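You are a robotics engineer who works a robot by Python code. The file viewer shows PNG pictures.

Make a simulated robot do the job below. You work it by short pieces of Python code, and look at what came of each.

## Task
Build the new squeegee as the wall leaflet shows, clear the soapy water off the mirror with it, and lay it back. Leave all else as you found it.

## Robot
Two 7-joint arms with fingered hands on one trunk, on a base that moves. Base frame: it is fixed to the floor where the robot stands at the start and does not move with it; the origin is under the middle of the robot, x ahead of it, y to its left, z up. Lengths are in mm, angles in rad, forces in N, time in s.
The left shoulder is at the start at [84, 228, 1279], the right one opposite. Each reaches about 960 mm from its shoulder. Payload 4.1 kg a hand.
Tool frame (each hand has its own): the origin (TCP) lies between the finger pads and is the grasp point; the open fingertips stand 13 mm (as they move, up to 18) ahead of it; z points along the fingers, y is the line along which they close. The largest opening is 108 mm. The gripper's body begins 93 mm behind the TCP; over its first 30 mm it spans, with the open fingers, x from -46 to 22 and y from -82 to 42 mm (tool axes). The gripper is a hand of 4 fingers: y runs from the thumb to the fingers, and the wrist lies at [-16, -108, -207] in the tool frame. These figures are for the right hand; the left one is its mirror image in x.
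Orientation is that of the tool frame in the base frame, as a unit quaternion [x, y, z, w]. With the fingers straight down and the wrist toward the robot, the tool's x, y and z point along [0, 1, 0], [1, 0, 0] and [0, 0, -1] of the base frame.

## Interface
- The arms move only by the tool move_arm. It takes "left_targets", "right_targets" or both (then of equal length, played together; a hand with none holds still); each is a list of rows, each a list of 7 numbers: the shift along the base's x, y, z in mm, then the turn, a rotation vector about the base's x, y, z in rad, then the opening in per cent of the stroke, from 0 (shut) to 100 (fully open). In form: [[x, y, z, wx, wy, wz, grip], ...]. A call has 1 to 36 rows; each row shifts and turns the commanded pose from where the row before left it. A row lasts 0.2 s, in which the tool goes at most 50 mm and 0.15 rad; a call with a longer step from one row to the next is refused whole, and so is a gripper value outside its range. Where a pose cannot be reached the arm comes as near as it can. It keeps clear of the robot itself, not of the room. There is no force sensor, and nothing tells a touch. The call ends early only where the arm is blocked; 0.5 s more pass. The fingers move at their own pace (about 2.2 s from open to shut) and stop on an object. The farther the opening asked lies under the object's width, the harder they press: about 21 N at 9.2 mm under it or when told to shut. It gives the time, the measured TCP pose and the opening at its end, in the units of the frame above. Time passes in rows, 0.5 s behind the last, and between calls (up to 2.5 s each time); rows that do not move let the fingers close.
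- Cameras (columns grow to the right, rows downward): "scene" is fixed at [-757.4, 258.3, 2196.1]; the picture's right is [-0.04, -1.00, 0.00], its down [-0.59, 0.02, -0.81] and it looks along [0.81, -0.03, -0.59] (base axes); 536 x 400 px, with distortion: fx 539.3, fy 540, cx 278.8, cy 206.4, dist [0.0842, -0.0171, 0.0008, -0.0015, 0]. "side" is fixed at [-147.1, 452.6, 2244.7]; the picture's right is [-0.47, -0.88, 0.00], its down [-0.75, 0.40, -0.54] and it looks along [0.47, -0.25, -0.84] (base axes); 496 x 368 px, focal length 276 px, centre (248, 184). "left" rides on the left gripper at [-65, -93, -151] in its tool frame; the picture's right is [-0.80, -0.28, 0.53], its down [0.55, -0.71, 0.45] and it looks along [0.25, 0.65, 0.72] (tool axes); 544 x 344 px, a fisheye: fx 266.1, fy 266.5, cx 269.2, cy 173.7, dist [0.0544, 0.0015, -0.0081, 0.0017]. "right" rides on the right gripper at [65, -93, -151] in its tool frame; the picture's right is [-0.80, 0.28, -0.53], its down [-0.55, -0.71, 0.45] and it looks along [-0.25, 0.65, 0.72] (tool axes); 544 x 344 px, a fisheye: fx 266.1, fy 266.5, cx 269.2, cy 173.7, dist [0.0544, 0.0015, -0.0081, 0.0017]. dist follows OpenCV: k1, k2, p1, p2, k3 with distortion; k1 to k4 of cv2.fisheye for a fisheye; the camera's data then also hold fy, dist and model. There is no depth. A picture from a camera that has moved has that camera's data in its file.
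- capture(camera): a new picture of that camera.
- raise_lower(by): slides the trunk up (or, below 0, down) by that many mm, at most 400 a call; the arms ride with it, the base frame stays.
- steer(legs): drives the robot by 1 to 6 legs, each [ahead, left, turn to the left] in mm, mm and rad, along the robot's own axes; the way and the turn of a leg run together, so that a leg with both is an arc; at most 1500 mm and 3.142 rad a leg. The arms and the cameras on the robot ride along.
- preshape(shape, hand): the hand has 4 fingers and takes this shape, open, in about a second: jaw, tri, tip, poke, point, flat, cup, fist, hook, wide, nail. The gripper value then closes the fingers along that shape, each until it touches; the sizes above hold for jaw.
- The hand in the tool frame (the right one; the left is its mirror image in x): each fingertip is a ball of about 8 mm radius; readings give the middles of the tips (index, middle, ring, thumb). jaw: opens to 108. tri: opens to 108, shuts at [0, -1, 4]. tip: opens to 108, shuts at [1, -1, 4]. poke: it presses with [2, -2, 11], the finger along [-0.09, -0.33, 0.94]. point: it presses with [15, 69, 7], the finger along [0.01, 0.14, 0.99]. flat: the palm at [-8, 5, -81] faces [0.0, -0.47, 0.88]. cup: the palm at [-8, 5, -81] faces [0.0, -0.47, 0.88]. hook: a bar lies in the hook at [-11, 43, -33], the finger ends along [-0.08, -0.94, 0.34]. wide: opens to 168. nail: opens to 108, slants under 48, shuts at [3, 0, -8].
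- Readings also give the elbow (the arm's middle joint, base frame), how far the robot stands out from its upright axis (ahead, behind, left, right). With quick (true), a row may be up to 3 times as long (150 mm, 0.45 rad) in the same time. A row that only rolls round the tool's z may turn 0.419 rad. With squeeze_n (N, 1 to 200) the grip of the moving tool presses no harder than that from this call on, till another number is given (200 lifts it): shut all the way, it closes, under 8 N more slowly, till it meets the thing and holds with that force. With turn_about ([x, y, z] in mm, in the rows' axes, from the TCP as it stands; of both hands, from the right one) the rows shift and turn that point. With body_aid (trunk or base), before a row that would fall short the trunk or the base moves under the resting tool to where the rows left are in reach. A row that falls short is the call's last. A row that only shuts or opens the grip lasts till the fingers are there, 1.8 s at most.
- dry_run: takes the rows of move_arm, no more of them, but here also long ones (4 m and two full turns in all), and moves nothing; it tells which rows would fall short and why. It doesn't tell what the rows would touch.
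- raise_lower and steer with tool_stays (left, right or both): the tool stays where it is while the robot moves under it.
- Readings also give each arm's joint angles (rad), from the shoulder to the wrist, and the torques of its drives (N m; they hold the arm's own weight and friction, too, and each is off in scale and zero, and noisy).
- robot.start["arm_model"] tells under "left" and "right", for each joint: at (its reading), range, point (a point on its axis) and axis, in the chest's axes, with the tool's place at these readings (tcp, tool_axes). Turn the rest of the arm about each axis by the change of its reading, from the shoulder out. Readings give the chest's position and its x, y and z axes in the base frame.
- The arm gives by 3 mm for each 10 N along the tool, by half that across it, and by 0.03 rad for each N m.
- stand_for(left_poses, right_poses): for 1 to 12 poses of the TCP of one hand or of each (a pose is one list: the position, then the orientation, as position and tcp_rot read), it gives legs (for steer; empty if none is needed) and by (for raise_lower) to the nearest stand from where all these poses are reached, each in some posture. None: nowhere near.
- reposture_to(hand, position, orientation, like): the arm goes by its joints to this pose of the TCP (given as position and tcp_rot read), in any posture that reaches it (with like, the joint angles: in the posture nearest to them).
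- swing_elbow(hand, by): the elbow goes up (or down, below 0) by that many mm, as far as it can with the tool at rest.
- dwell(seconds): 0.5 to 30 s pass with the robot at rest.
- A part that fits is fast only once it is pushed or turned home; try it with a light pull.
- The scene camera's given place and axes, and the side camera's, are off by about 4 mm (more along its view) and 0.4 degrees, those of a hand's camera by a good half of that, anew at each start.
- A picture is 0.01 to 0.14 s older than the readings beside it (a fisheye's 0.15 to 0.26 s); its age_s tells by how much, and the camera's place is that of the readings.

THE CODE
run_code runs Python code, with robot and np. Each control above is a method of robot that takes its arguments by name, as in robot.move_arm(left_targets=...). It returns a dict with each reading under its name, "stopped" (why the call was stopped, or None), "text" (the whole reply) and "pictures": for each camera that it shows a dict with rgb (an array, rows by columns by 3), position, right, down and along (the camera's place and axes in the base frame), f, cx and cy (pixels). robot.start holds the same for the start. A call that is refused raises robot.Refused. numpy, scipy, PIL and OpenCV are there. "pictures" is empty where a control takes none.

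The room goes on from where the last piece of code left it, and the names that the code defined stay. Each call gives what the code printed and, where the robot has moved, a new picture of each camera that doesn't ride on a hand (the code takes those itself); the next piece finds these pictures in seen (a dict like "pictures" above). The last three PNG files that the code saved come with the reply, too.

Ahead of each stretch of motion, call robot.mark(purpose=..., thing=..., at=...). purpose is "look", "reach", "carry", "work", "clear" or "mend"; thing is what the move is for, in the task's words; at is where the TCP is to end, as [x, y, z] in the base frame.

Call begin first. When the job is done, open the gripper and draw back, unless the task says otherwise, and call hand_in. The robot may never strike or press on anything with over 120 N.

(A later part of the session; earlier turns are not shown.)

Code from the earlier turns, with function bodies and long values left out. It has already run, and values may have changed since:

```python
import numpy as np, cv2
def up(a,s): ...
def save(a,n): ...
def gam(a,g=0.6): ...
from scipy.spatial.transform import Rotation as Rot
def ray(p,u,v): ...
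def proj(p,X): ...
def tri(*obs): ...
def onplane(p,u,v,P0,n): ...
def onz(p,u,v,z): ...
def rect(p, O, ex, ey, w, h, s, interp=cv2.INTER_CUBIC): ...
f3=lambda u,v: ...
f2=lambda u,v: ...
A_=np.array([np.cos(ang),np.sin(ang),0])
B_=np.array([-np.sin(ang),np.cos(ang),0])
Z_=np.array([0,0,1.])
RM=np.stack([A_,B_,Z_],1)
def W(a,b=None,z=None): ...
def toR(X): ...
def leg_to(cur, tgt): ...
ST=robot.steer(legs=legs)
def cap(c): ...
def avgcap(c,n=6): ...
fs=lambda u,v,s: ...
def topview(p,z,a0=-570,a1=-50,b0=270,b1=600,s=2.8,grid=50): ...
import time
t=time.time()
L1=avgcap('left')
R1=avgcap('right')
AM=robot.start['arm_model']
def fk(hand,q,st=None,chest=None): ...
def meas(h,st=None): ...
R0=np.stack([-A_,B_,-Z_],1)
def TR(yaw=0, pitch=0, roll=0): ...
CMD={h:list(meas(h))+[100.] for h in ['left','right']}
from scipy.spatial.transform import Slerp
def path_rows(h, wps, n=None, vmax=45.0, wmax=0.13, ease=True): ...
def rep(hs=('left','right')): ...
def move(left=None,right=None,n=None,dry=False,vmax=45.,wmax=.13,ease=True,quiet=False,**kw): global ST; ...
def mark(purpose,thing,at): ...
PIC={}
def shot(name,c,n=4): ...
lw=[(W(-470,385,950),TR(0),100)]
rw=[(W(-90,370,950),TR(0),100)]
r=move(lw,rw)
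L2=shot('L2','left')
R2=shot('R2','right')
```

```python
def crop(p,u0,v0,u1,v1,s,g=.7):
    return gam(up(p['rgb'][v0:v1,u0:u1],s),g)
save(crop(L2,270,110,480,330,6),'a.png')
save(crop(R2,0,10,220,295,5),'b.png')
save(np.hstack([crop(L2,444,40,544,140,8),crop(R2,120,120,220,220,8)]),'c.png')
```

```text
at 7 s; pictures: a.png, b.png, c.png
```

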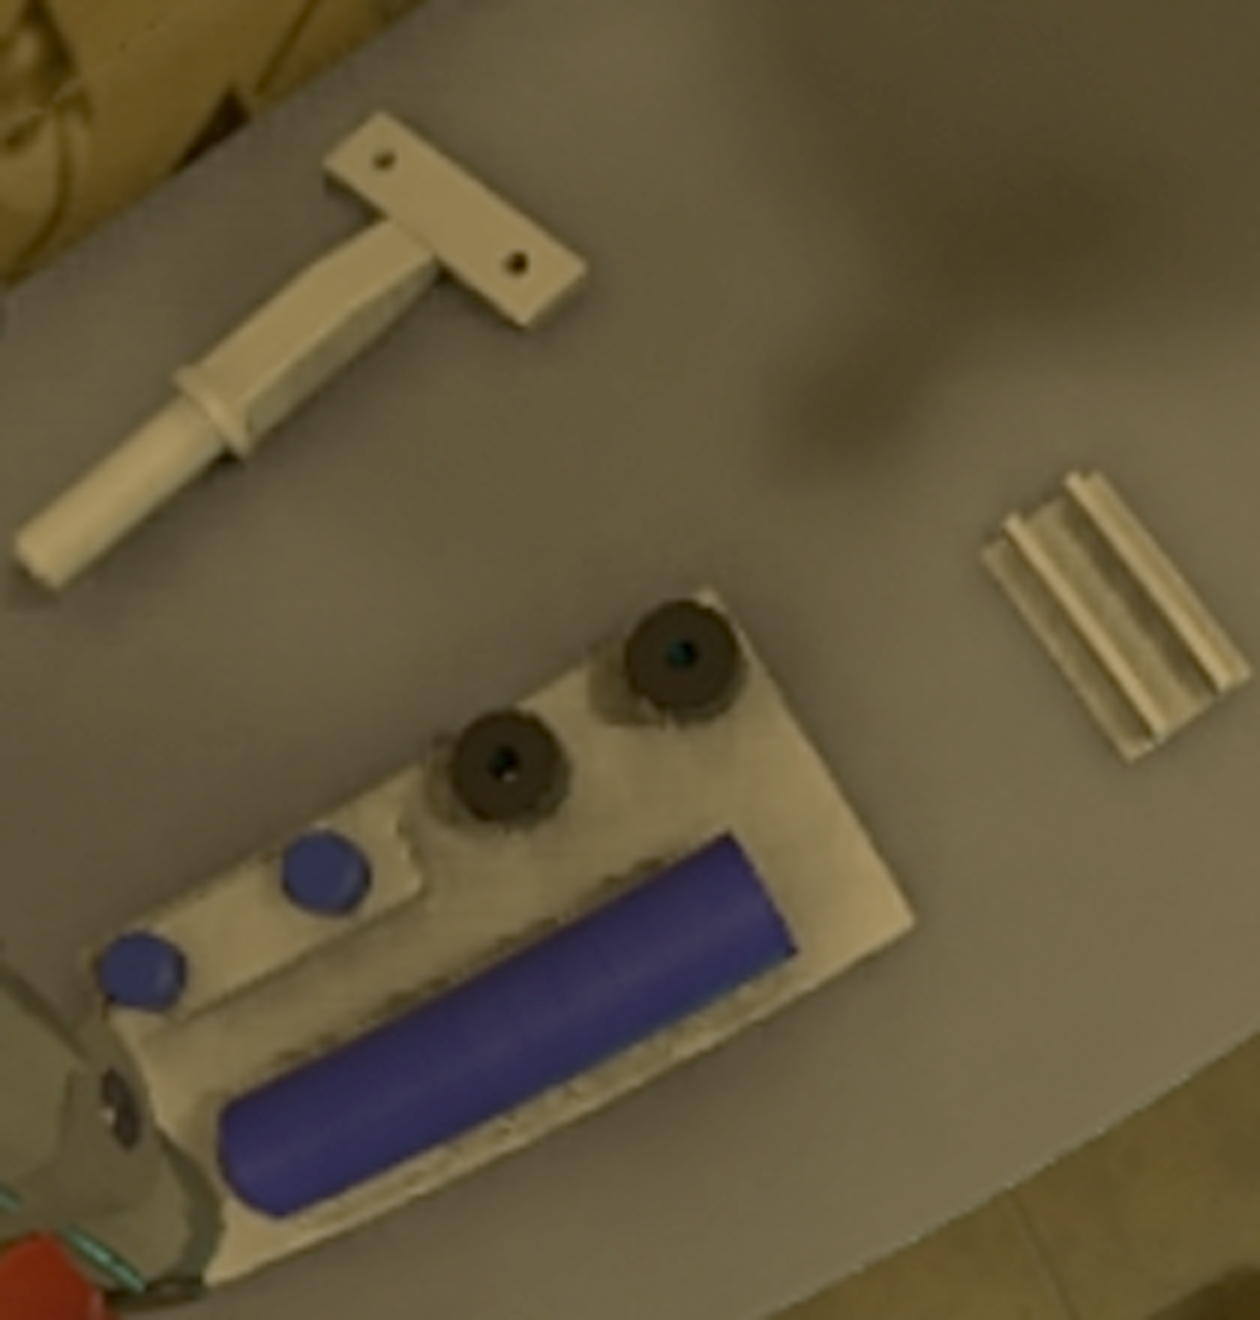

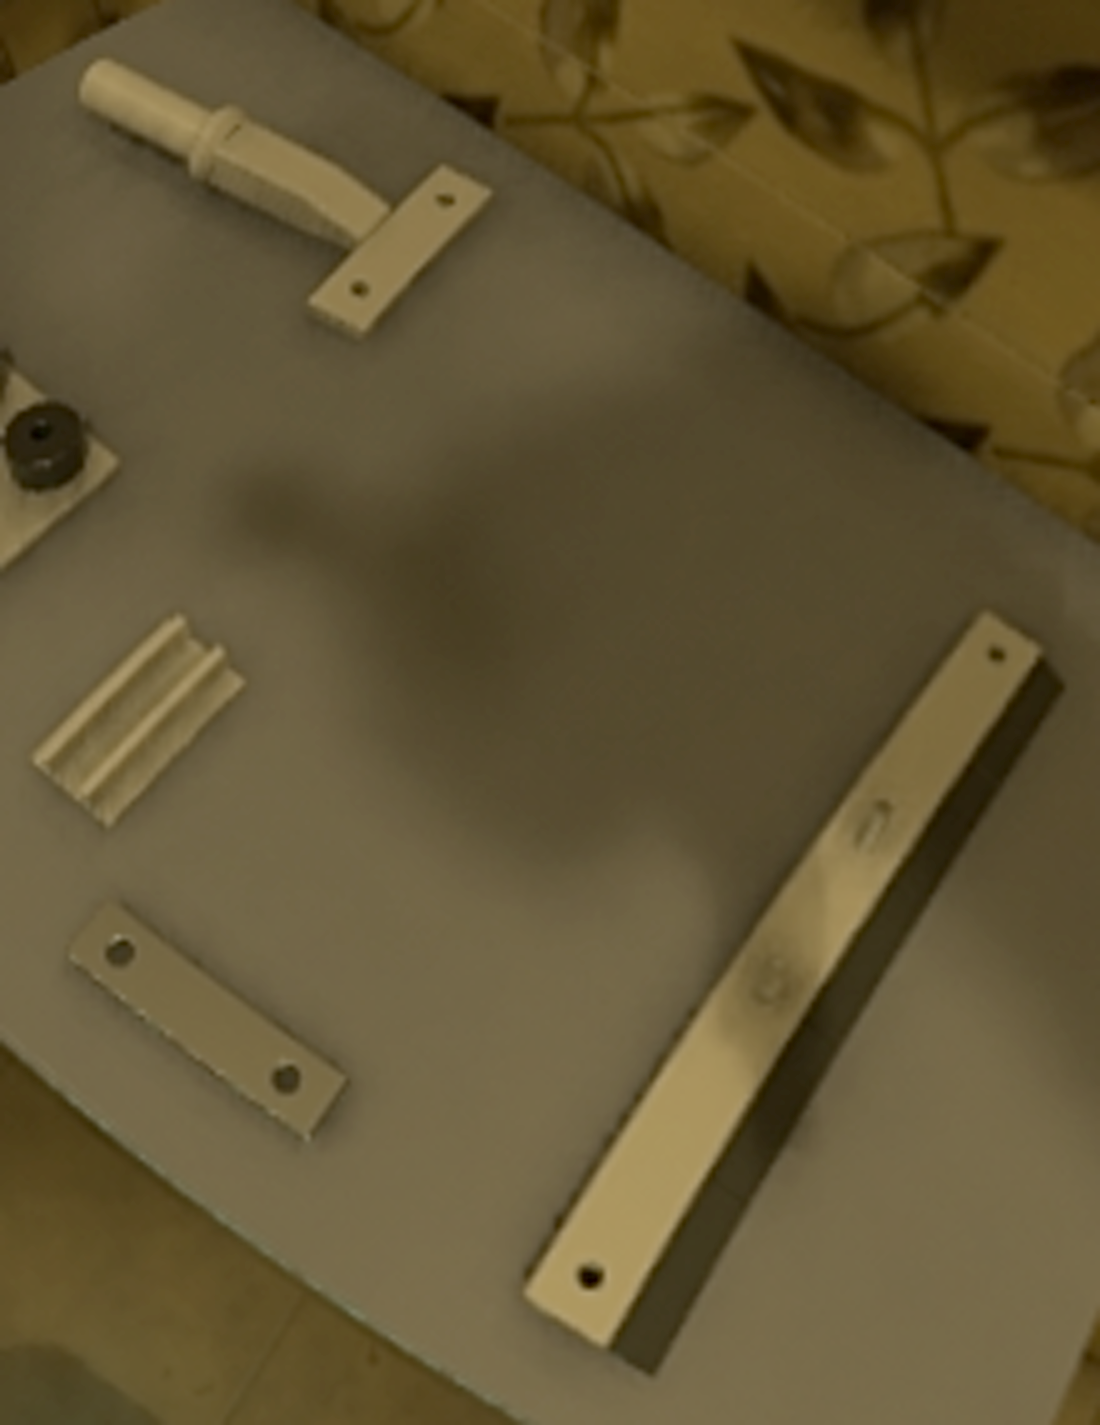

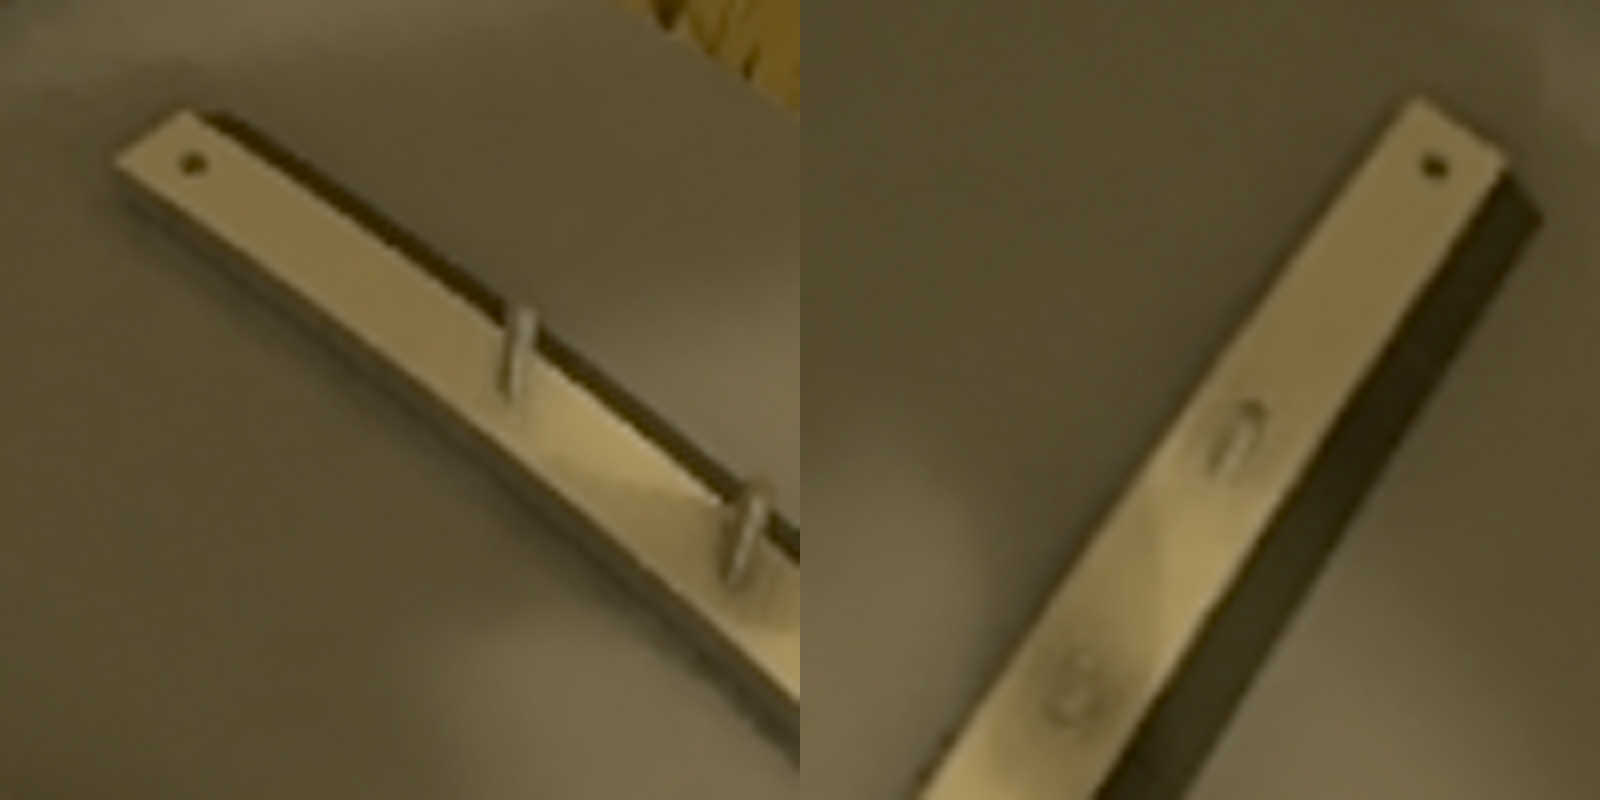

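```python
from scipy.optimize import least_squares
def blob(p,u,v,r=3.5,ch=None,it=4):
    g=p['rgb'].astype(float); g=g[...,:2].mean(2) if ch is None else ch(g)
    yy,xx=np.mgrid[:g.shape[0],:g.shape[1]]
    for _ in range(it):
        d=np.hypot(xx-u,yy-v); ring=(d>r)&(d<r+1.2); m=d<=r
        bg=np.median(g[ring]); w=np.clip(bg-g[m],0,None); w=np.clip(w-0.25*w.max(),0,None)
        u=(w*xx[m]).sum()/w.sum(); v=(w*yy[m]).sum()/w.sum()
    return float(u),float(v)
OBS={}
def ob(pic,name,u,v,sig=.3): OBS[(pic,name)]=(u,v,sig)
def cz(u0,v0,s): return lambda x,y:(u0+(x+.5)/s-.5,v0+(y+.5)/s-.5)
raw={'L1':{'hF':(1139,463),'hN':(1259,629),'n1':(937,567),'n2':(968,599),'p1':(1146,708),'p2':(1192,679)},
'R1':{'hF':(324,469),'hN':(214,620),'n1':(182,339),'n2':(159,371)},
'L2':{'hF':(1169,151),'n1':(835,342),'n2':(890,384),'p1':(1269,560),'p2':(1347,492)},
'R2':{'hF':(498,352),'hN':(295,663),'n1':(222,125),'n2':(180,169),'p1':(60,500),'p2':(143,564)}}
for pic,d in raw.items():
    for k,uv in d.items():
        r_=2.2 if pic[1]=='1' else (3.8 if k[0]=='p' else 3.0)
        u,v=blob(PIC[pic],*fs(*uv,2.5),r=r_); ob(pic,k,u,v,.25 if k[0]!='p' else .35)
ca=cz(270,110,6);cb=cz(0,10,5);cc=cz(444,40,8);cd=cz(20,120,8)
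ob('L2','nutA',*ca(681,653),.4);ob('L2','nutB',*ca(503,762),.4);ob('R2','nutA',*cb(40,431),.4)
ob('L2','pinA',*ca(321,870),.4);ob('L2','pinB',*ca(137,968),.4)
for k,a,b in [('nutA',(1002,692),(83,421)),('nutB',(965,713),(58,401)),('pinA',(928,734),(35,380)),('pinB',(887,753),(10,357))]:
    ob('L1',k,*fs(*a,2.5),.6);ob('R1',k,*fs(*b,2.5),.6)
for k,a,b in [('nc1',(381,112),(443,165)),('nc2',(589,266),(494,190)),('nc3',(527,326),(361,336)),('nc4',(322,164),(307,302)),('tray1',(709,588),(120,462))]:
    pass
# neck head corners (far-left, far-right, near-right, near-left)
ob('L2','nFL',*ca(322,164),.5);ob('R2','nFL',*cb(443,165),.5)
ob('L2','nFR',*ca(381,111),.5);ob('R2','nFR',*cb(494,190),.5)
ob('L2','nNL',*ca(524,322),.7);ob('R2','nNL',*cb(307,302),.5)
ob('L2','nNR',*ca(589,266),.7);ob('R2','nNR',*cb(361,332),.7)
ob('L2','bFL',*cc(113,160),.5);ob('R2','bFL',*cd(1415,92),.5)
ob('L2','bFR',*cc(187,108),.5);ob('R2','bFR',*cd(1510,160),.5)
ob('L2','sFtop',*cc(526,312),.6);ob('R2','sFtop',*cd(1252,410),.6)
ob('L2','sNtop',*cc(760,487),.6);ob('R2','sNtop',*cd(1080,672),.8)
ob('L2','trayFR',*ca(709,588),.6);ob('R2','trayFR',*cb(120,462),.6)
ob('L2','tabFR',*fs(1197,44,2.5),.7);ob('R2','tabFR',*fs(673,384,2.5),.8);ob('L1','tabFR',*fs(1176,367,2.5),.7);ob('R1','tabFR',*fs(431,481,2.5),.7)
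ob('R2','tabFL',*fs(119,11,2.5),.7);ob('L1','tabFL',*fs(796,610,2.5),.7);ob('R1','tabFL',*fs(113,250,2.5),.7)
ob('L2','spig',*ca(35,562),1);ob('R2','spig',*cb(97,82),1)
CAL={'left':np.zeros(6),'right':np.zeros(6)}
def corr(p,c=None,e=None):
    c=CAL[p['hand']] if c is None else c
    M=np.stack([p['right'],p['down'],p['along']],1); U,_,Vt=np.linalg.svd(M); M=U@Vt
    pos=np.array(p['position'])+M@c[:3]; M=M@Rot.from_rotvec(c[3:]).as_matrix()
    if e is None: e=p.get('e')
    if e is not None:
        Re=Rot.from_rotvec(e[3:]).as_matrix(); t=p['tcp'][0]
        pos=t+Re@(pos-t)+e[:3]; M=Re@M
    q=dict(p);q.update(position=pos,right=M[:,0],down=M[:,1],along=M[:,2]);return q
PT={}
def bundle(verbose=True,sp=.4,sr=.0015,extra=None):
    pics=sorted({k[0] for k in OBS}); names=sorted({k[1] for k in OBS if sum(1 for j in OBS if j[1]==k[1])>=2 or k[1] in PT})
    X0=[]
    for n in names:
        X0.append(PT[n] if n in PT else tri(*[(corr(PIC[k[0]]),*OBS[k][:2]) for k in OBS if k[1]==n])[0])
    x0=np.r_[CAL['left'],CAL['right'],np.zeros(6*len(pics)),np.ravel(X0)]
    sc=np.r_[[2.4]*3,[.0042]*3]; se=np.r_[[sp]*3,[sr]*3]
    by={pc:[k for k in OBS if k[0]==pc and k[1] in names] for pc in pics}
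    def res(x,full=False):
        c={'left':x[:6],'right':x[6:12]};E=x[12:12+6*len(pics)].reshape(-1,6);X=dict(zip(names,x[12+6*len(pics):].reshape(-1,3)))
        r=[x[:6]/sc,x[6:12]/sc,(E/se).ravel()];det={}
        for i,pc in enumerate(pics):
            if not by[pc]: continue
            q=corr(PIC[pc],c[PIC[pc]['hand']],E[i]); o=np.array([OBS[k] for k in by[pc]])
            d=proj(q,np.array([X[k[1]] for k in by[pc]]))-o[:,:2]; r.append((d/o[:,2:]).ravel())
            for k,dd in zip(by[pc],d): det[k]=dd
        if extra: r.append(np.ravel(extra(X)))
        return det if full else np.concatenate(r)
    s=least_squares(res,x0,x_scale=np.r_[sc,sc,np.tile(se,len(pics)),np.ones(3*len(names))],loss='soft_l1',f_scale=2)
    x=s.x;CAL['left']=x[:6];CAL['right']=x[6:12]
    for i,pc in enumerate(pics): PIC[pc]['e']=x[12+6*i:18+6*i]
    for n,X in zip(names,x[12+6*len(pics):].reshape(-1,3)): PT[n]=X
    cov=np.linalg.pinv(s.jac.T@s.jac);sd=np.sqrt(np.diag(cov))
    if verbose:
        print('cost',round(s.cost,1),'n',len(s.fun)-len(x))
        k_=np.r_[1,1,1,1e3,1e3,1e3]
        print('CAL L',x[:6]*k_,sd[:6]*k_);print('CAL R',x[6:12]*k_,sd[6:12]*k_)
        for i,pc in enumerate(pics): print(pc,PIC[pc]['e']*k_)
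        for j,n in enumerate(names): print(n,toR(PT[n]),sd[12+6*len(pics)+3*j:][:3])
        print({k:v for k,v in res(x,True).items() if np.abs(v).max()>2*OBS[k][2]})
bundle()
```

```text
cost 10.5 n 56
CAL L [ 0.4  1.3 -0.3 -4.6  1.  -1.5] [1.9 1.9 1.8 2.7 2.6 2.7]
CAL R [ 0.9 -0.9  0.4 -1.4  2.9  2. ] [1.9 1.9 1.8 2.8 2.3 2.6]
L1 [ 0.  -0.1 -0.  -0.5 -0.1  0.9]
L2 [-0.   0.   0.   0.2  0.2 -0.6]
R1 [ 0.  -0.   0.   0.1 -0.2  0.6]
R2 [ 0.   0.1 -0.  -0.1  0.1 -1.1]
bFL [-177.4  530.1  812.4] [2.3 2.3 2.5]
bFR [-156.4  530.6  811.5] [2.3 2.3 2.5]
hF [-166.8  519.4  811.5] [2.1 2.1 2.2]
hN [-166.   321.6  812.1] [1.9 1.9 3. ]
n1 [-396.4  545.5  807.4] [2.1 2.2 2.2]
n2 [-385.   498.4  808.2] [2.  2.1 2.2]
nFL [-409.3  556.2  807.5] [2.2 2.7 2.7]
nFR [-389.9  560.6  806.6] [2.2 2.6 2.7]
nNL [-391.2  483.4  809.3] [2.1 2.4 2.6]
nNR [-372.4  487.6  807.3] [2.1 2.5 2.8]
nutA [-400.8  397.2  821.2] [2.  2.  2.3]
nutB [-439.   397.2  820.8] [2.  2.5 4.3]
p1 [-291.2  319.8  806.6] [1.9 1.9 2.2]
p2 [-243.2  320.6  807. ] [1.9 1.9 2.2]
pinA [-479.3  397.   819.1] [2.1 2.7 4.6]
pinB [-522.   397.3  818.4] [2.4 3.  5. ]
sFtop [-167.   444.7  830.8] [2.2 2.1 2.5]
sNtop [-166.3  396.4  831.2] [2.2 2.1 2.6]
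spig [-511.9  494.5  818.3] [2.6 3.8 4. ]
tabFL [-556.   585.8  799.3] [2.7 3.5 3.6]
tabFR [-62.  586.4 803.3] [2.7 2.6 3. ]
trayFR [-389.4  411.9  804.6] [2.  2.1 2.6]
{}
at 7 s; pictures: none, as the robot has not moved
```

```python
CAMT={'left':(np.array([-65,-93,-151.]),),'right':(np.array([65,-93,-151.]),)}
def camtool(p):
    t,Rm=p['tcp'];return Rm.T@(np.array(p['position'])-t),Rm.T@np.stack([p['right'],p['down'],p['along']],1)
for h,ks in (('left',['L1','L2']),('right',['R1','R2'])):
    c=[camtool(PIC[k]) for k in ks];CAMT[h]=(np.mean([x[0] for x in c],0),np.mean([x[1] for x in c],0));print(h,[x[0] for x in c])
def virt(h,pos,Rm):
    q=dict(PIC['L2' if h=='left' else 'R2']);M=Rm@CAMT[h][1]
    q.update(position=pos+Rm@CAMT[h][0],right=M[:,0],down=M[:,1],along=M[:,2],tcp=(pos,Rm));q.pop('e',None);return corr(q)
print(TR(0,30)[:,2]@RM,TR(0,-30)[:,2]@RM)
for yaw,pit,pos in [(35,-30,(-36,425,816)),(45,-30,(-45,430,830)),(45,-35,(-40,440,835)),(50,-35,(-45,450,830))]:
    q=virt('right',W(pos),TR(yaw,pit));print(yaw,pit,'cam',toR(q['position']),{k:proj(q,PT[k]+[0,0,10]).round() for k in ['hN','sNtop','sFtop','hF','pinA','p1','n2']})
    print('  wrist',toR(W(pos)+TR(yaw,pit)@[-16,-108,-207]),'tips',toR(W(pos)+np.array(ST['right_fingertips'])@TR(yaw,pit).T).round().tolist())
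move(right=[(W(-40,435,835),TR(45,-35),100)],dry=True)
```

```text
left [array([ -64.1,  -92.4, -152.3]), array([ -66. ,  -92. , -152.4])]
right [array([  64.7,  -93. , -152.6]), array([  64.3,  -93.3, -153.5])]
[ 0.  -0.5 -0.9] [-0.   0.5 -0.9]
35 -30 cam [  1.1 260.  903.1] {'hN': array([59., 91.]), 'sNtop': array([157.,  90.]), 'sFtop': array([196., 102.]), 'hF': array([229., 129.]), 'pinA': array([74.,  2.]), 'p1': array([36., 34.]), 'n2': array([140.,  49.])}
  wrist [ 90.1 272.8 941.3] tips [[-75.0, 466.0, 843.0], [-60.0, 476.0, 843.0], [-44.0, 485.0, 848.0], [-1.0, 387.0, 784.0]]
45 -30 cam [ 20.2 273.9 917.1] {'hN': array([ 73., 107.]), 'sNtop': array([167., 111.]), 'sFtop': array([207., 125.]), 'hF': array([243., 153.]), 'pinA': array([107.,  26.]), 'p1': array([64., 54.]), 'n2': array([166.,  72.])}
  wrist [105.6 302.  955.3] tips [[-90.0, 463.0, 857.0], [-77.0, 476.0, 857.0], [-63.0, 488.0, 862.0], [-3.0, 398.0, 798.0]]
45 -35 cam [ 30.2 279.  908.1] {'hN': array([ 57., 107.]), 'sNtop': array([150., 115.]), 'sFtop': array([190., 130.]), 'hF': array([227., 161.]), 'pinA': array([94., 38.]), 'p1': array([50., 60.]), 'n2': array([151.,  84.])}
  wrist [117.8 304.8 942.6] tips [[-83.0, 471.0, 867.0], [-70.0, 485.0, 867.0], [-56.0, 496.0, 871.0], [-1.0, 410.0, 799.0]]
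50 -35 cam [ 38.9 295.7 903.1] {'hN': array([60., 98.]), 'sNtop': array([154., 110.]), 'sFtop': array([195., 129.]), 'hF': array([235., 163.]), 'pinA': array([109.,  43.]), 'p1': array([62., 59.]), 'n2': array([164.,  88.])}
  wrist [124.  329.1 937.6] tips [[-91.0, 478.0, 862.0], [-79.0, 492.0, 862.0], [-66.0, 504.0, 866.0], [-3.0, 424.0, 794.0]]
10 rows; every row is in reach
right fingertips at the last pose, as now bent (base frame): [[100.0, 462.0, 868.0], [117.0, 470.0, 868.0], [134.0, 475.0, 871.0], [153.0, 375.0, 799.0]]
at 7 s; pictures: scene, side
```

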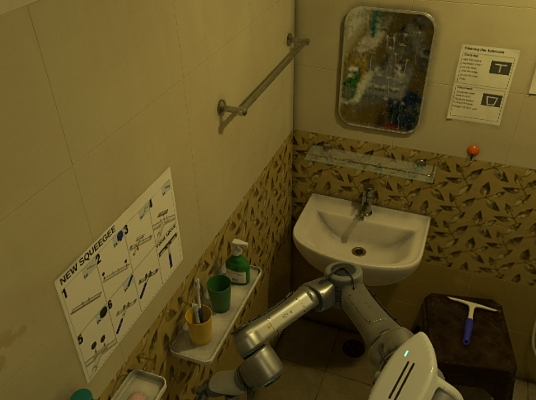

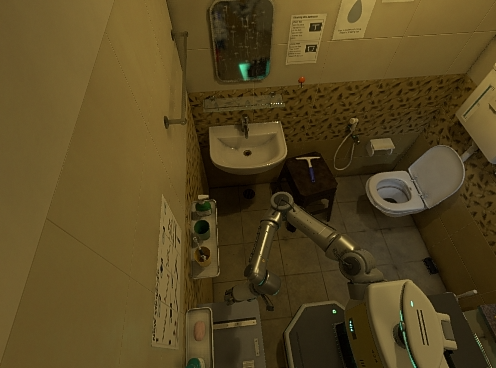

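```python
tg=W(-479.3,397,860)
mark('reach','first blue pin',W(-479.3,397,812))
ST=robot.preshape(shape='nail',hand='left');rep(['left'])
r=move([(tg,TR(0),28)],[(W(-48,425,830),TR(45,-30),100)])
L3=shot('L3','left');R3=shot('R3','right')
save(up(gam(L3['rgb']),2.5),'a.png');save(up(gam(R3['rgb']),2.5),'b.png')
```

```text
left pos [-471.4  384.4  951.2] err [-1.4 -0.6  1.2] rot err mrad [ 0.4 -2.   6.7] gap 100.7 elbow [-776.5  225.1 1337.7] q [1.63, 1.075, -2.121, 2.402, 0.436, -1.122, 2.098]
   tips [[0.8, 61.4, 2.7], [10.1, -3.3, -46.1], [26.7, -8.6, -57.9], [6.5, -61.1, 2.3]] tq [18.22, 4.01, 6.76, 0.42, -0.98, -0.18, 0.07]
rows 9 clock 10.8
left pos [-479.4  396.5  859.6] err [-0.1 -0.5 -0.4] rot err mrad [-2.  -0.4 -1.5] gap 30.8 elbow [-766.1  242.  1269. ] q [1.431, 0.984, -2.14, 2.215, 0.251, -1.07, 2.143]
   tips [[-0.7, 22.9, -7.5], [10.2, -4.2, -51.0], [27.0, -8.7, -59.5], [0.8, -24.0, -9.4]] tq [18.67, 6.11, 6.6, 1.62, -0.95, -0.29, 0.09]
right pos [-48.3 423.5 831.1] err [-0.3 -1.5  1.1] rot err mrad [ 0.6 -0.   3.5] gap 107.7 elbow [ 276.5   98.1 1169.7] q [0.681, 1.283, -1.223, 1.737, -2.613, -0.162, -2.449]
   tips [[8.3, 61.6, 3.9], [-10.1, 61.9, 4.1], [-28.2, 62.6, -0.4], [-7.0, -60.7, 1.6]] tq [14.91, 13.83, 8.07, 2.24, 0.76, -1.03, 0.06]
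at 11 s; pictures: scene, side, a.png, b.png
```

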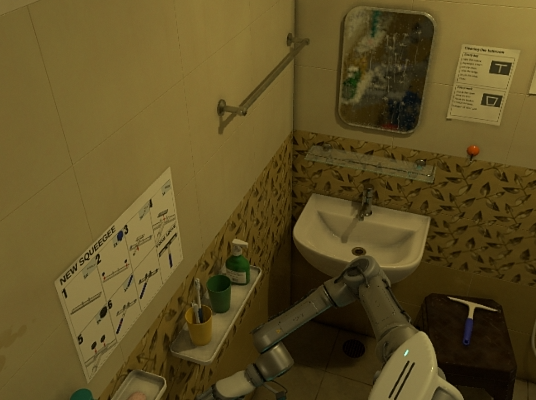

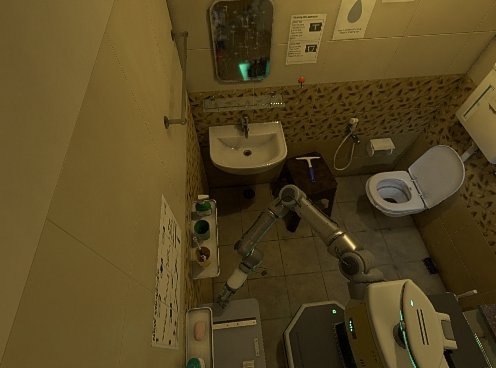

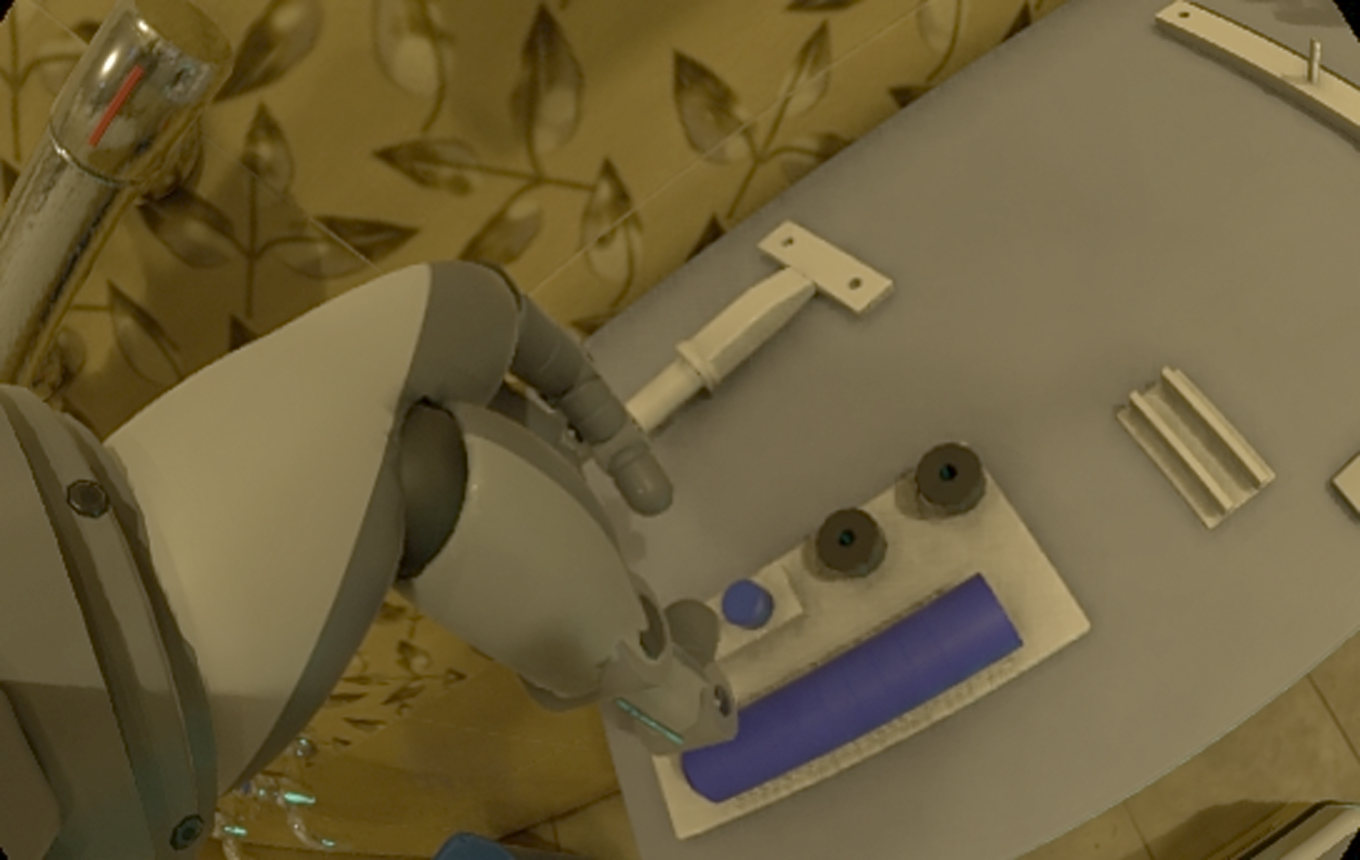

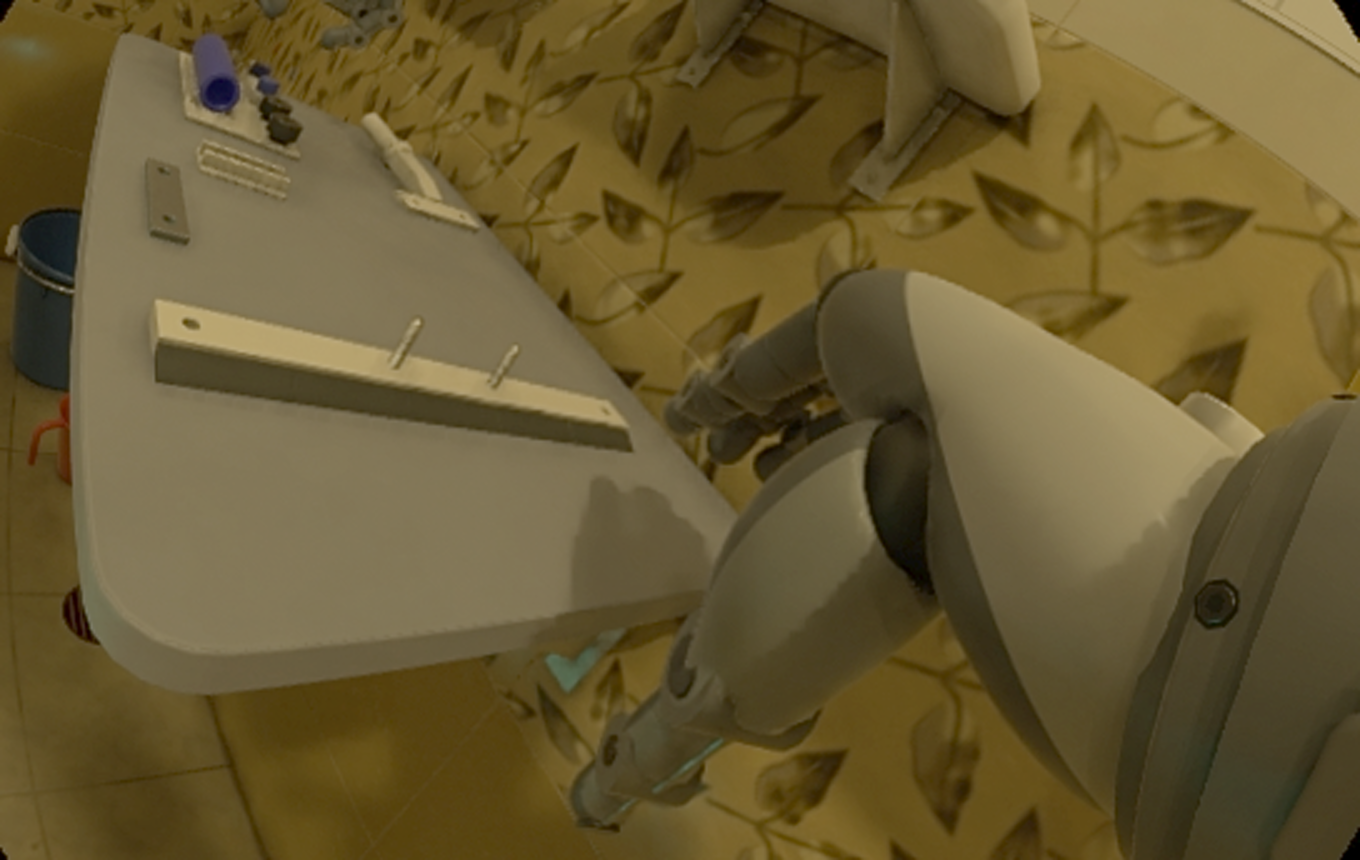

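```python
save(crop(L3,230,150,410,310,8),'a.png')
save(crop(R3,50,0,210,105,9),'b.png')
save(crop(R3,50,110,265,190,7),'c.png')
for pc in ['L3','R3']:
    q=corr(PIC[pc]);print(pc,{k:proj(q,X).round(1).tolist() for k,X in PT.items()})
```

```text
L3 {'bFL': [462.2, 3.7], 'bFR': [472.5, -2.4], 'hF': [474.3, 3.9], 'hN': [624.0, 101.7], 'n1': [315.3, 94.8], 'n2': [342.2, 111.1], 'nFL': [302.8, 96.5], 'nFR': [314.8, 85.9], 'nNL': [343.8, 122.2], 'nNR': [357.6, 110.6], 'nutA': [379.3, 186.8], 'nutB': [338.3, 213.3], 'p1': [550.0, 189.8], 'p2': [584.2, 153.5], 'pinA': [297.3, 239.1], 'pinB': [257.1, 261.7], 'sFtop': [526.9, 14.9], 'sNtop': [567.0, 37.6], 'spig': [241.5, 176.4], 'tabFL': [211.8, 152.9], 'tabFR': [482.1, -32.8], 'trayFR': [385.4, 174.6]}
R3 {'bFL': [243.9, 157.6], 'bFR': [252.7, 168.8], 'hF': [242.6, 162.2], 'hN': [76.4, 122.6], 'n1': [184.8, 86.6], 'n2': [166.5, 80.0], 'nFL': [186.6, 85.5], 'nFR': [192.1, 91.3], 'nNL': [158.5, 74.8], 'nNR': [163.4, 81.4], 'nutA': [115.5, 46.7], 'nutB': [111.6, 39.6], 'p1': [65.5, 65.2], 'p2': [67.7, 83.6], 'pinA': [107.7, 33.7], 'pinB': [104.7, 27.9], 'sFtop': [206.8, 136.1], 'sNtop': [167.8, 124.3], 'spig': [147.8, 49.1], 'tabFL': [170.9, 65.3], 'tabFR': [316.0, 227.3], 'trayFR': [120.0, 62.2]}
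at 11 s; pictures: a.png, b.png, c.png
```

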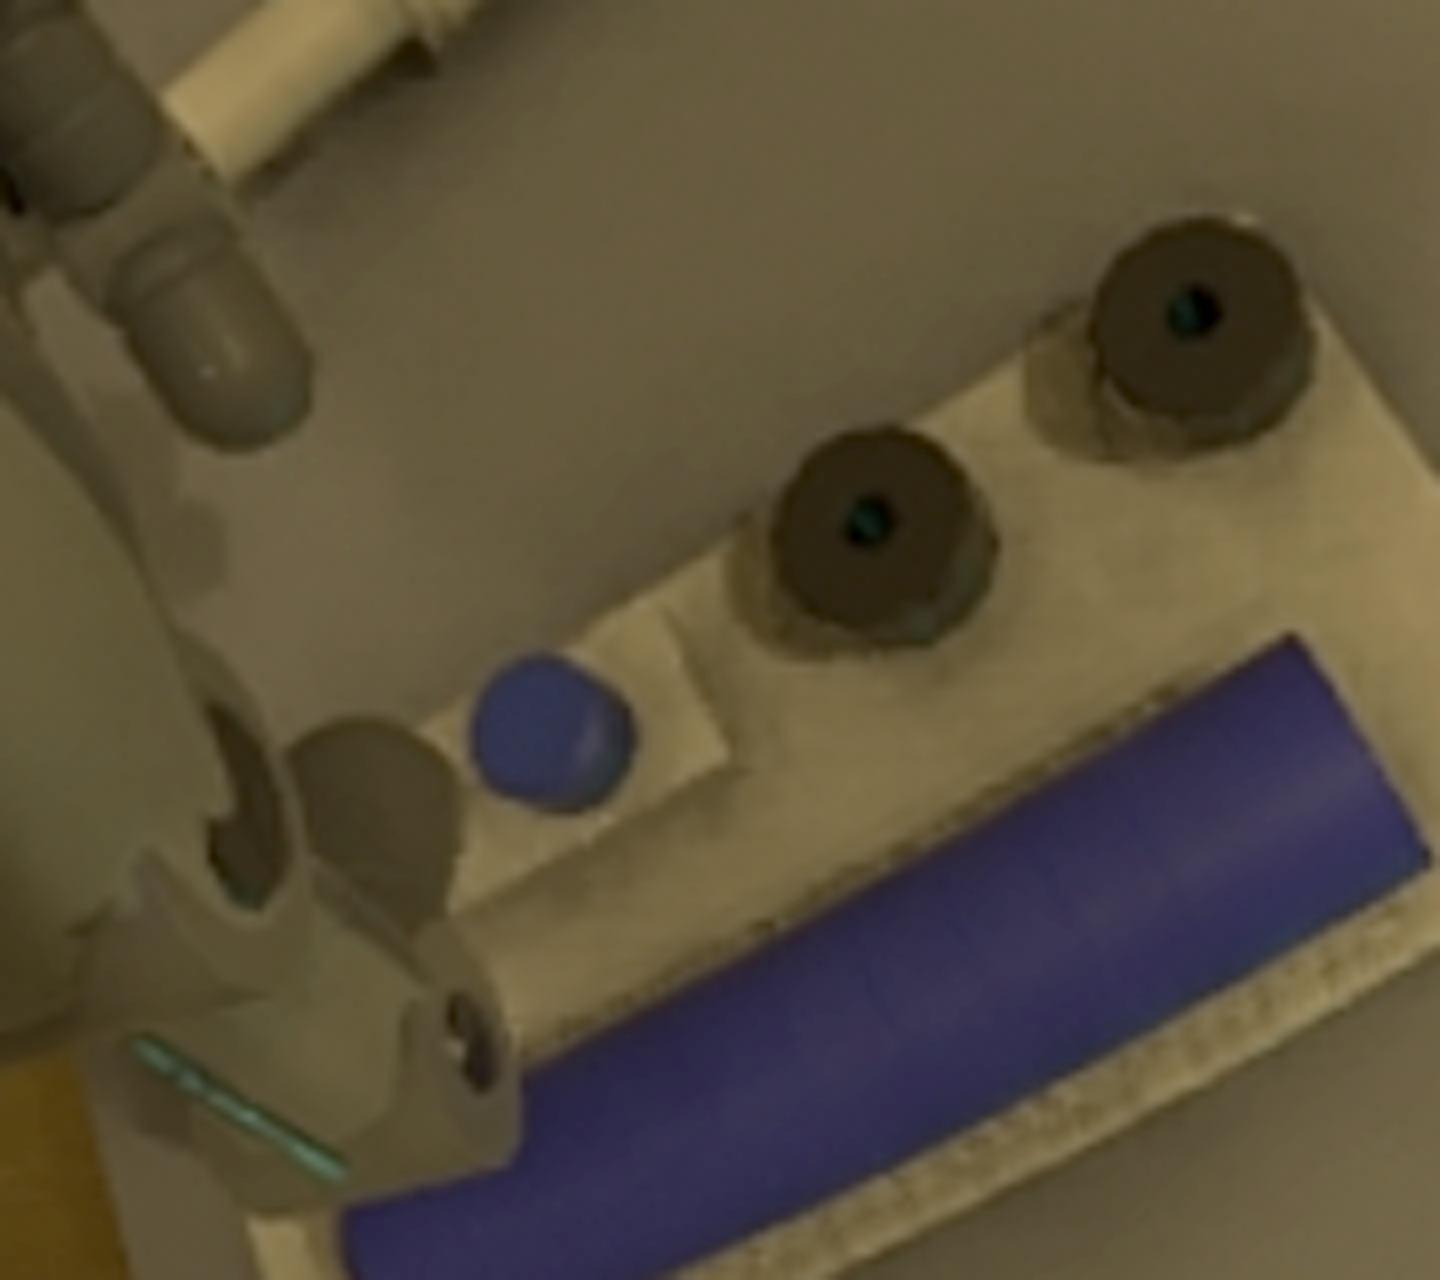

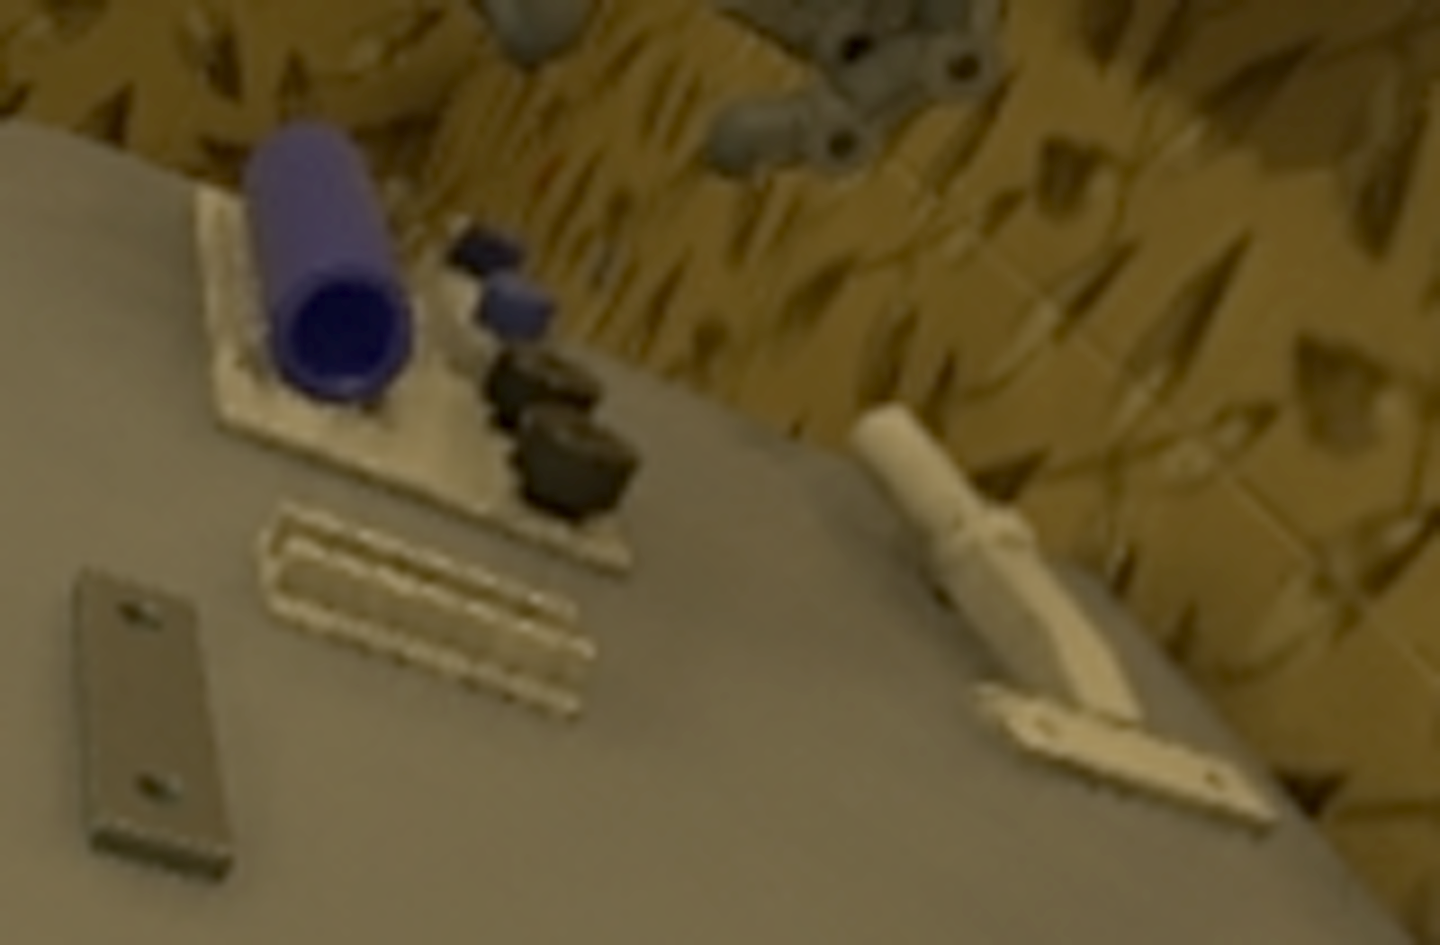

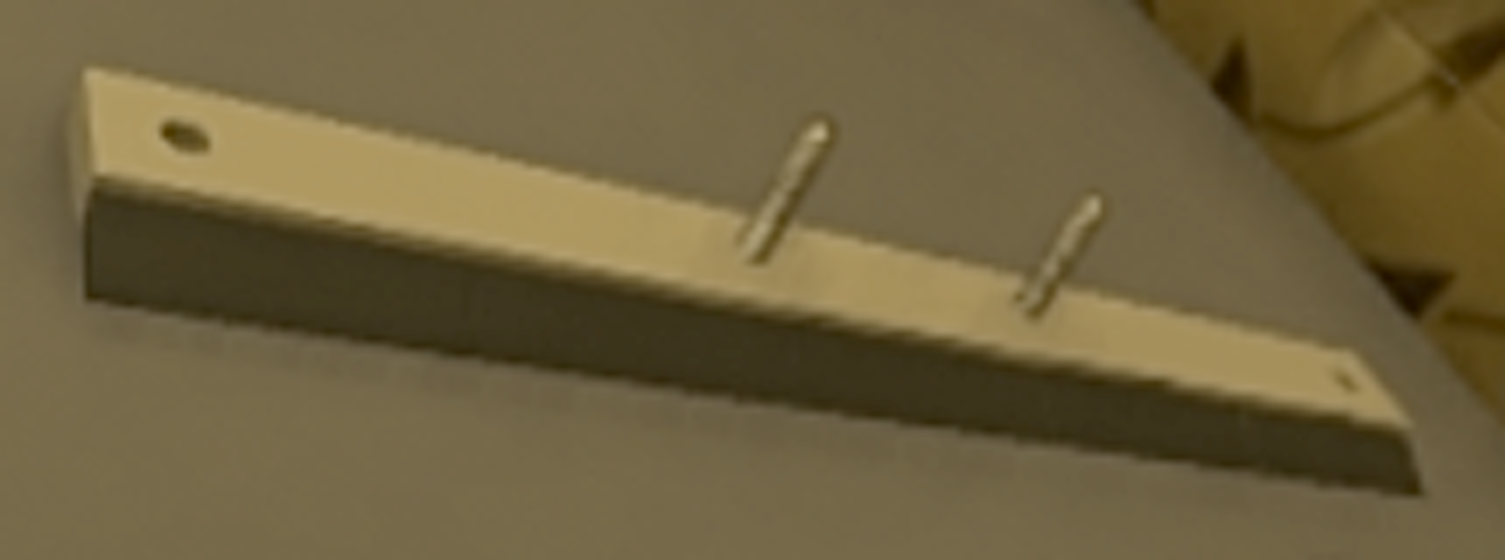

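```python
ca=cz(230,150,8);cb=cz(50,0,9);cc=cz(50,110,7)
for k,uv in {'n1':(788,241),'n2':(854,283),'hF':(1184,15)}.items(): ob('L3',k,*blob(L3,*fs(*uv,2.5),r=3.5),.3)
ob('L3','nutA',*ca(1194,311),.3);ob('L3','nutB',*ca(869,519),.3);ob('L3','pinA',*ca(539,722),.3)
ob('L3','sFtop',*fs(1315,42,2.5),.6);ob('L3','bFL',*fs(1154,16,2.5),.7)
ob('L3','nFL',*fs(757,245,2.5),.7);ob('L3','nFR',*fs(787,221,2.5),.7);ob('L3','nNR',*fs(893,283,2.5),.7)
ob('R3','hN',*cc(185,136),.25);ob('R3','hF',*cc(1346,381),.4);ob('R3','sNtop',*cc(822,123),.5);ob('R3','sFtop',*cc(1096,200),.5)
ob('R3','bFL',*cc(1352,353),.7);ob('R3','bFR',*cc(1408,426),.7)
ob('R3','bNL',*cc(86,66),.5);ob('R3','bNR',*cc(96,175),.5);ob('R3','lipN',*cc(86,299),.5);ob('R3','lipF',*cc(1424,495),.5)
c2=cz(0,10,5)
ob('R2','bNL',*c2(524,1294),.5);ob('R2','bNR',*c2(606,1346),.5);ob('R2','lipN',*c2(654,1376),.5);ob('R2','lipF',*c2(1065,686),.5)
ob('R3','p1',*cb(143,613),.4);ob('R3','p2',*cb(160,786),.4);ob('R3','n1',*cb(1215,777),.5);ob('R3','n2',*cb(1049,724),.5)
ob('R3','nutA',*cb(588,436),.6);ob('R3','pinA',*cb(521,292),.6);ob('R3','pinB',*cb(492,238),.7)
ob('R3','nFR',*cb(1280,818),.7);ob('R3','trayFR',*cb(632,553),.8)
ob('R3','trayNR',*cb(222,402),.8);ob('L3','trayNR',*fs(1089,626,2.5),.7);ob('L2','trayNR',*fs(1055,657,2.5),.7)
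ob('R3','sNbase',*cc(750,256),.6);ob('R3','sFbase',*cc(1025,310),.6)
ob('L2','sFbase',*cz(444,40,8)(510,398),.7);ob('L2','sNbase',*cz(444,40,8)(735,577),.7)
bundle()
def overlay(p,box,s,pts=(),circ=(),lines=(),g=.7):
    u0,v0,u1,v1=box;im=crop(p,u0,v0,u1,v1,s,g).copy();q=corr(p) if 'hand' in p else p
    f=lambda X:(proj(q,X)-[u0,v0]+.5)*s-.5
    for X in pts:
        x,y=f(X);cv2.drawMarker(im,(int(round(x)),int(round(y))),(255,0,0),cv2.MARKER_CROSS,9,1)
    for X,r_,nrm in circ:
        nrm=(X-q['position']) if nrm is None else np.array(nrm,float);nrm=nrm/np.linalg.norm(nrm)
        e1=np.cross(nrm,[.3,.5,.1]);e1/=np.linalg.norm(e1);e2=np.cross(nrm,e1);t=np.linspace(0,2*np.pi,60)
        cv2.polylines(im,[(f(X+r_*(np.cos(t)[:,None]*e1+np.sin(t)[:,None]*e2))*16).round().astype(np.int32)],True,(0,255,0),1,cv2.LINE_AA,4)
    for X,Y in lines:
        cv2.polylines(im,[(f(np.linspace(X,Y,20))*16).round().astype(np.int32)],False,(0,255,255),1,cv2.LINE_AA,4)
    return im
def tipsW(p): 
    t,Rm=p['tcp'];return t+p['tips']@Rm.T
tw=tipsW(L3)
save(overlay(L3,(230,150,410,310),8,pts=[tw[0],tw[3],PT['pinA']],circ=[(tw[0],8,None),(tw[3],8,None),(PT['pinA'],7,Z_),(PT['pinA']-[0,0,8],7,Z_),(PT['nutB'],10,Z_),(PT['nutB']-[0,0,11],10,Z_)]),'a.png')
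save(overlay(R3,(50,0,210,105),9,pts=[tw[0],tw[3],PT['pinA']],circ=[(tw[0],8,None),(tw[3],8,None),(PT['pinA'],7,Z_),(PT['pinA']-[0,0,8],7,Z_),(PT['nutA'],10,Z_),(PT['nutA']-[0,0,11],10,Z_)]),'b.png')
```

```text
cost 31.3 n 117
CAL L [-0.8  1.8  0.  -5.2 -1.2 -1.6] [1.2 1.8 1.4 2.2 2.2 2.4]
CAL R [ 1.1 -2.8  0.5 -2.4  1.1  0.4] [1.7 1.1 1.2 2.7 2.  2.3]
L1 [ 0.  -0.1 -0.1 -0.8 -0.3  1.6]
L2 [-0.4  0.  -0.4  0.3  1.5  0.3]
L3 [ 0.3  0.1  0.5  0.3 -0.9 -1.4]
R1 [ 0.1  0.   0.2  1.5 -0.3  0.9]
R2 [-0.2  0.  -0.4 -0.3  0.8  0.3]
R3 [ 0.1 -0.1  0.2 -1.1 -0.5 -2.2]
bFL [-179.1  532.5  809.3] [1.4 1.  1.7]
bFR [-158.3  532.4  809.2] [1.5 1.1 1.8]
bNL [-177.1  312.2  807.8] [1.5 0.9 1.7]
bNR [-157.1  312.2  807.4] [1.5 0.9 1.7]
hF [-168.6  521.3  809.2] [1.4 0.8 1.6]
hN [-167.2  322.9  807.9] [1.4 0.8 1.7]
lipF [-147.1  531.6  802.4] [1.4 1.5 1.8]
lipN [-145.3  312.3  800.8] [1.5 0.9 1.7]
n1 [-399.1  546.3  806.5] [1.5 1.1 1.7]
n2 [-387.8  499.3  806.9] [1.5 1.  1.7]
nFL [-412.   557.2  806.4] [1.6 1.7 2.1]
nFR [-392.8  561.   805.9] [1.6 1.4 1.9]
nNL [-393.8  484.3  808.1] [1.6 1.6 2.3]
nNR [-375.3  488.8  805.3] [1.6 1.4 2.2]
nutA [-403.3  397.8  819.7] [1.5 1.  1.7]
nutB [-441.4  397.7  819.5] [1.5 1.6 3.1]
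p1 [-293.1  320.5  804.6] [1.4 0.9 1.7]
p2 [-244.9  321.4  804.6] [1.4 0.9 1.7]
pinA [-480.9  396.2  821.5] [1.6 1.2 2. ]
pinB [-523.4  396.3  821.1] [1.7 1.4 2.2]
sFbase [-168.6  446.1  808.6] [1.4 1.2 1.7]
sFtop [-168.8  446.2  829. ] [1.4 0.9 1.6]
sNbase [-167.3  397.8  808.3] [1.5 1.1 1.7]
sNtop [-167.9  397.6  829.2] [1.4 0.9 1.7]
spig [-514.9  495.   817.4] [2.2 3.3 3.8]
tabFL [-559.4  586.5  798. ] [2.3 2.9 3.3]
tabFR [-63.5 588.7 801. ] [2.2 1.6 2.7]
trayFR [-391.7  411.8  805. ] [1.6 1.2 2. ]
trayNR [-391.8  337.2  804.9] [1.5 1.1 2. ]
{}
at 11 s; pictures: a.png, b.png
```

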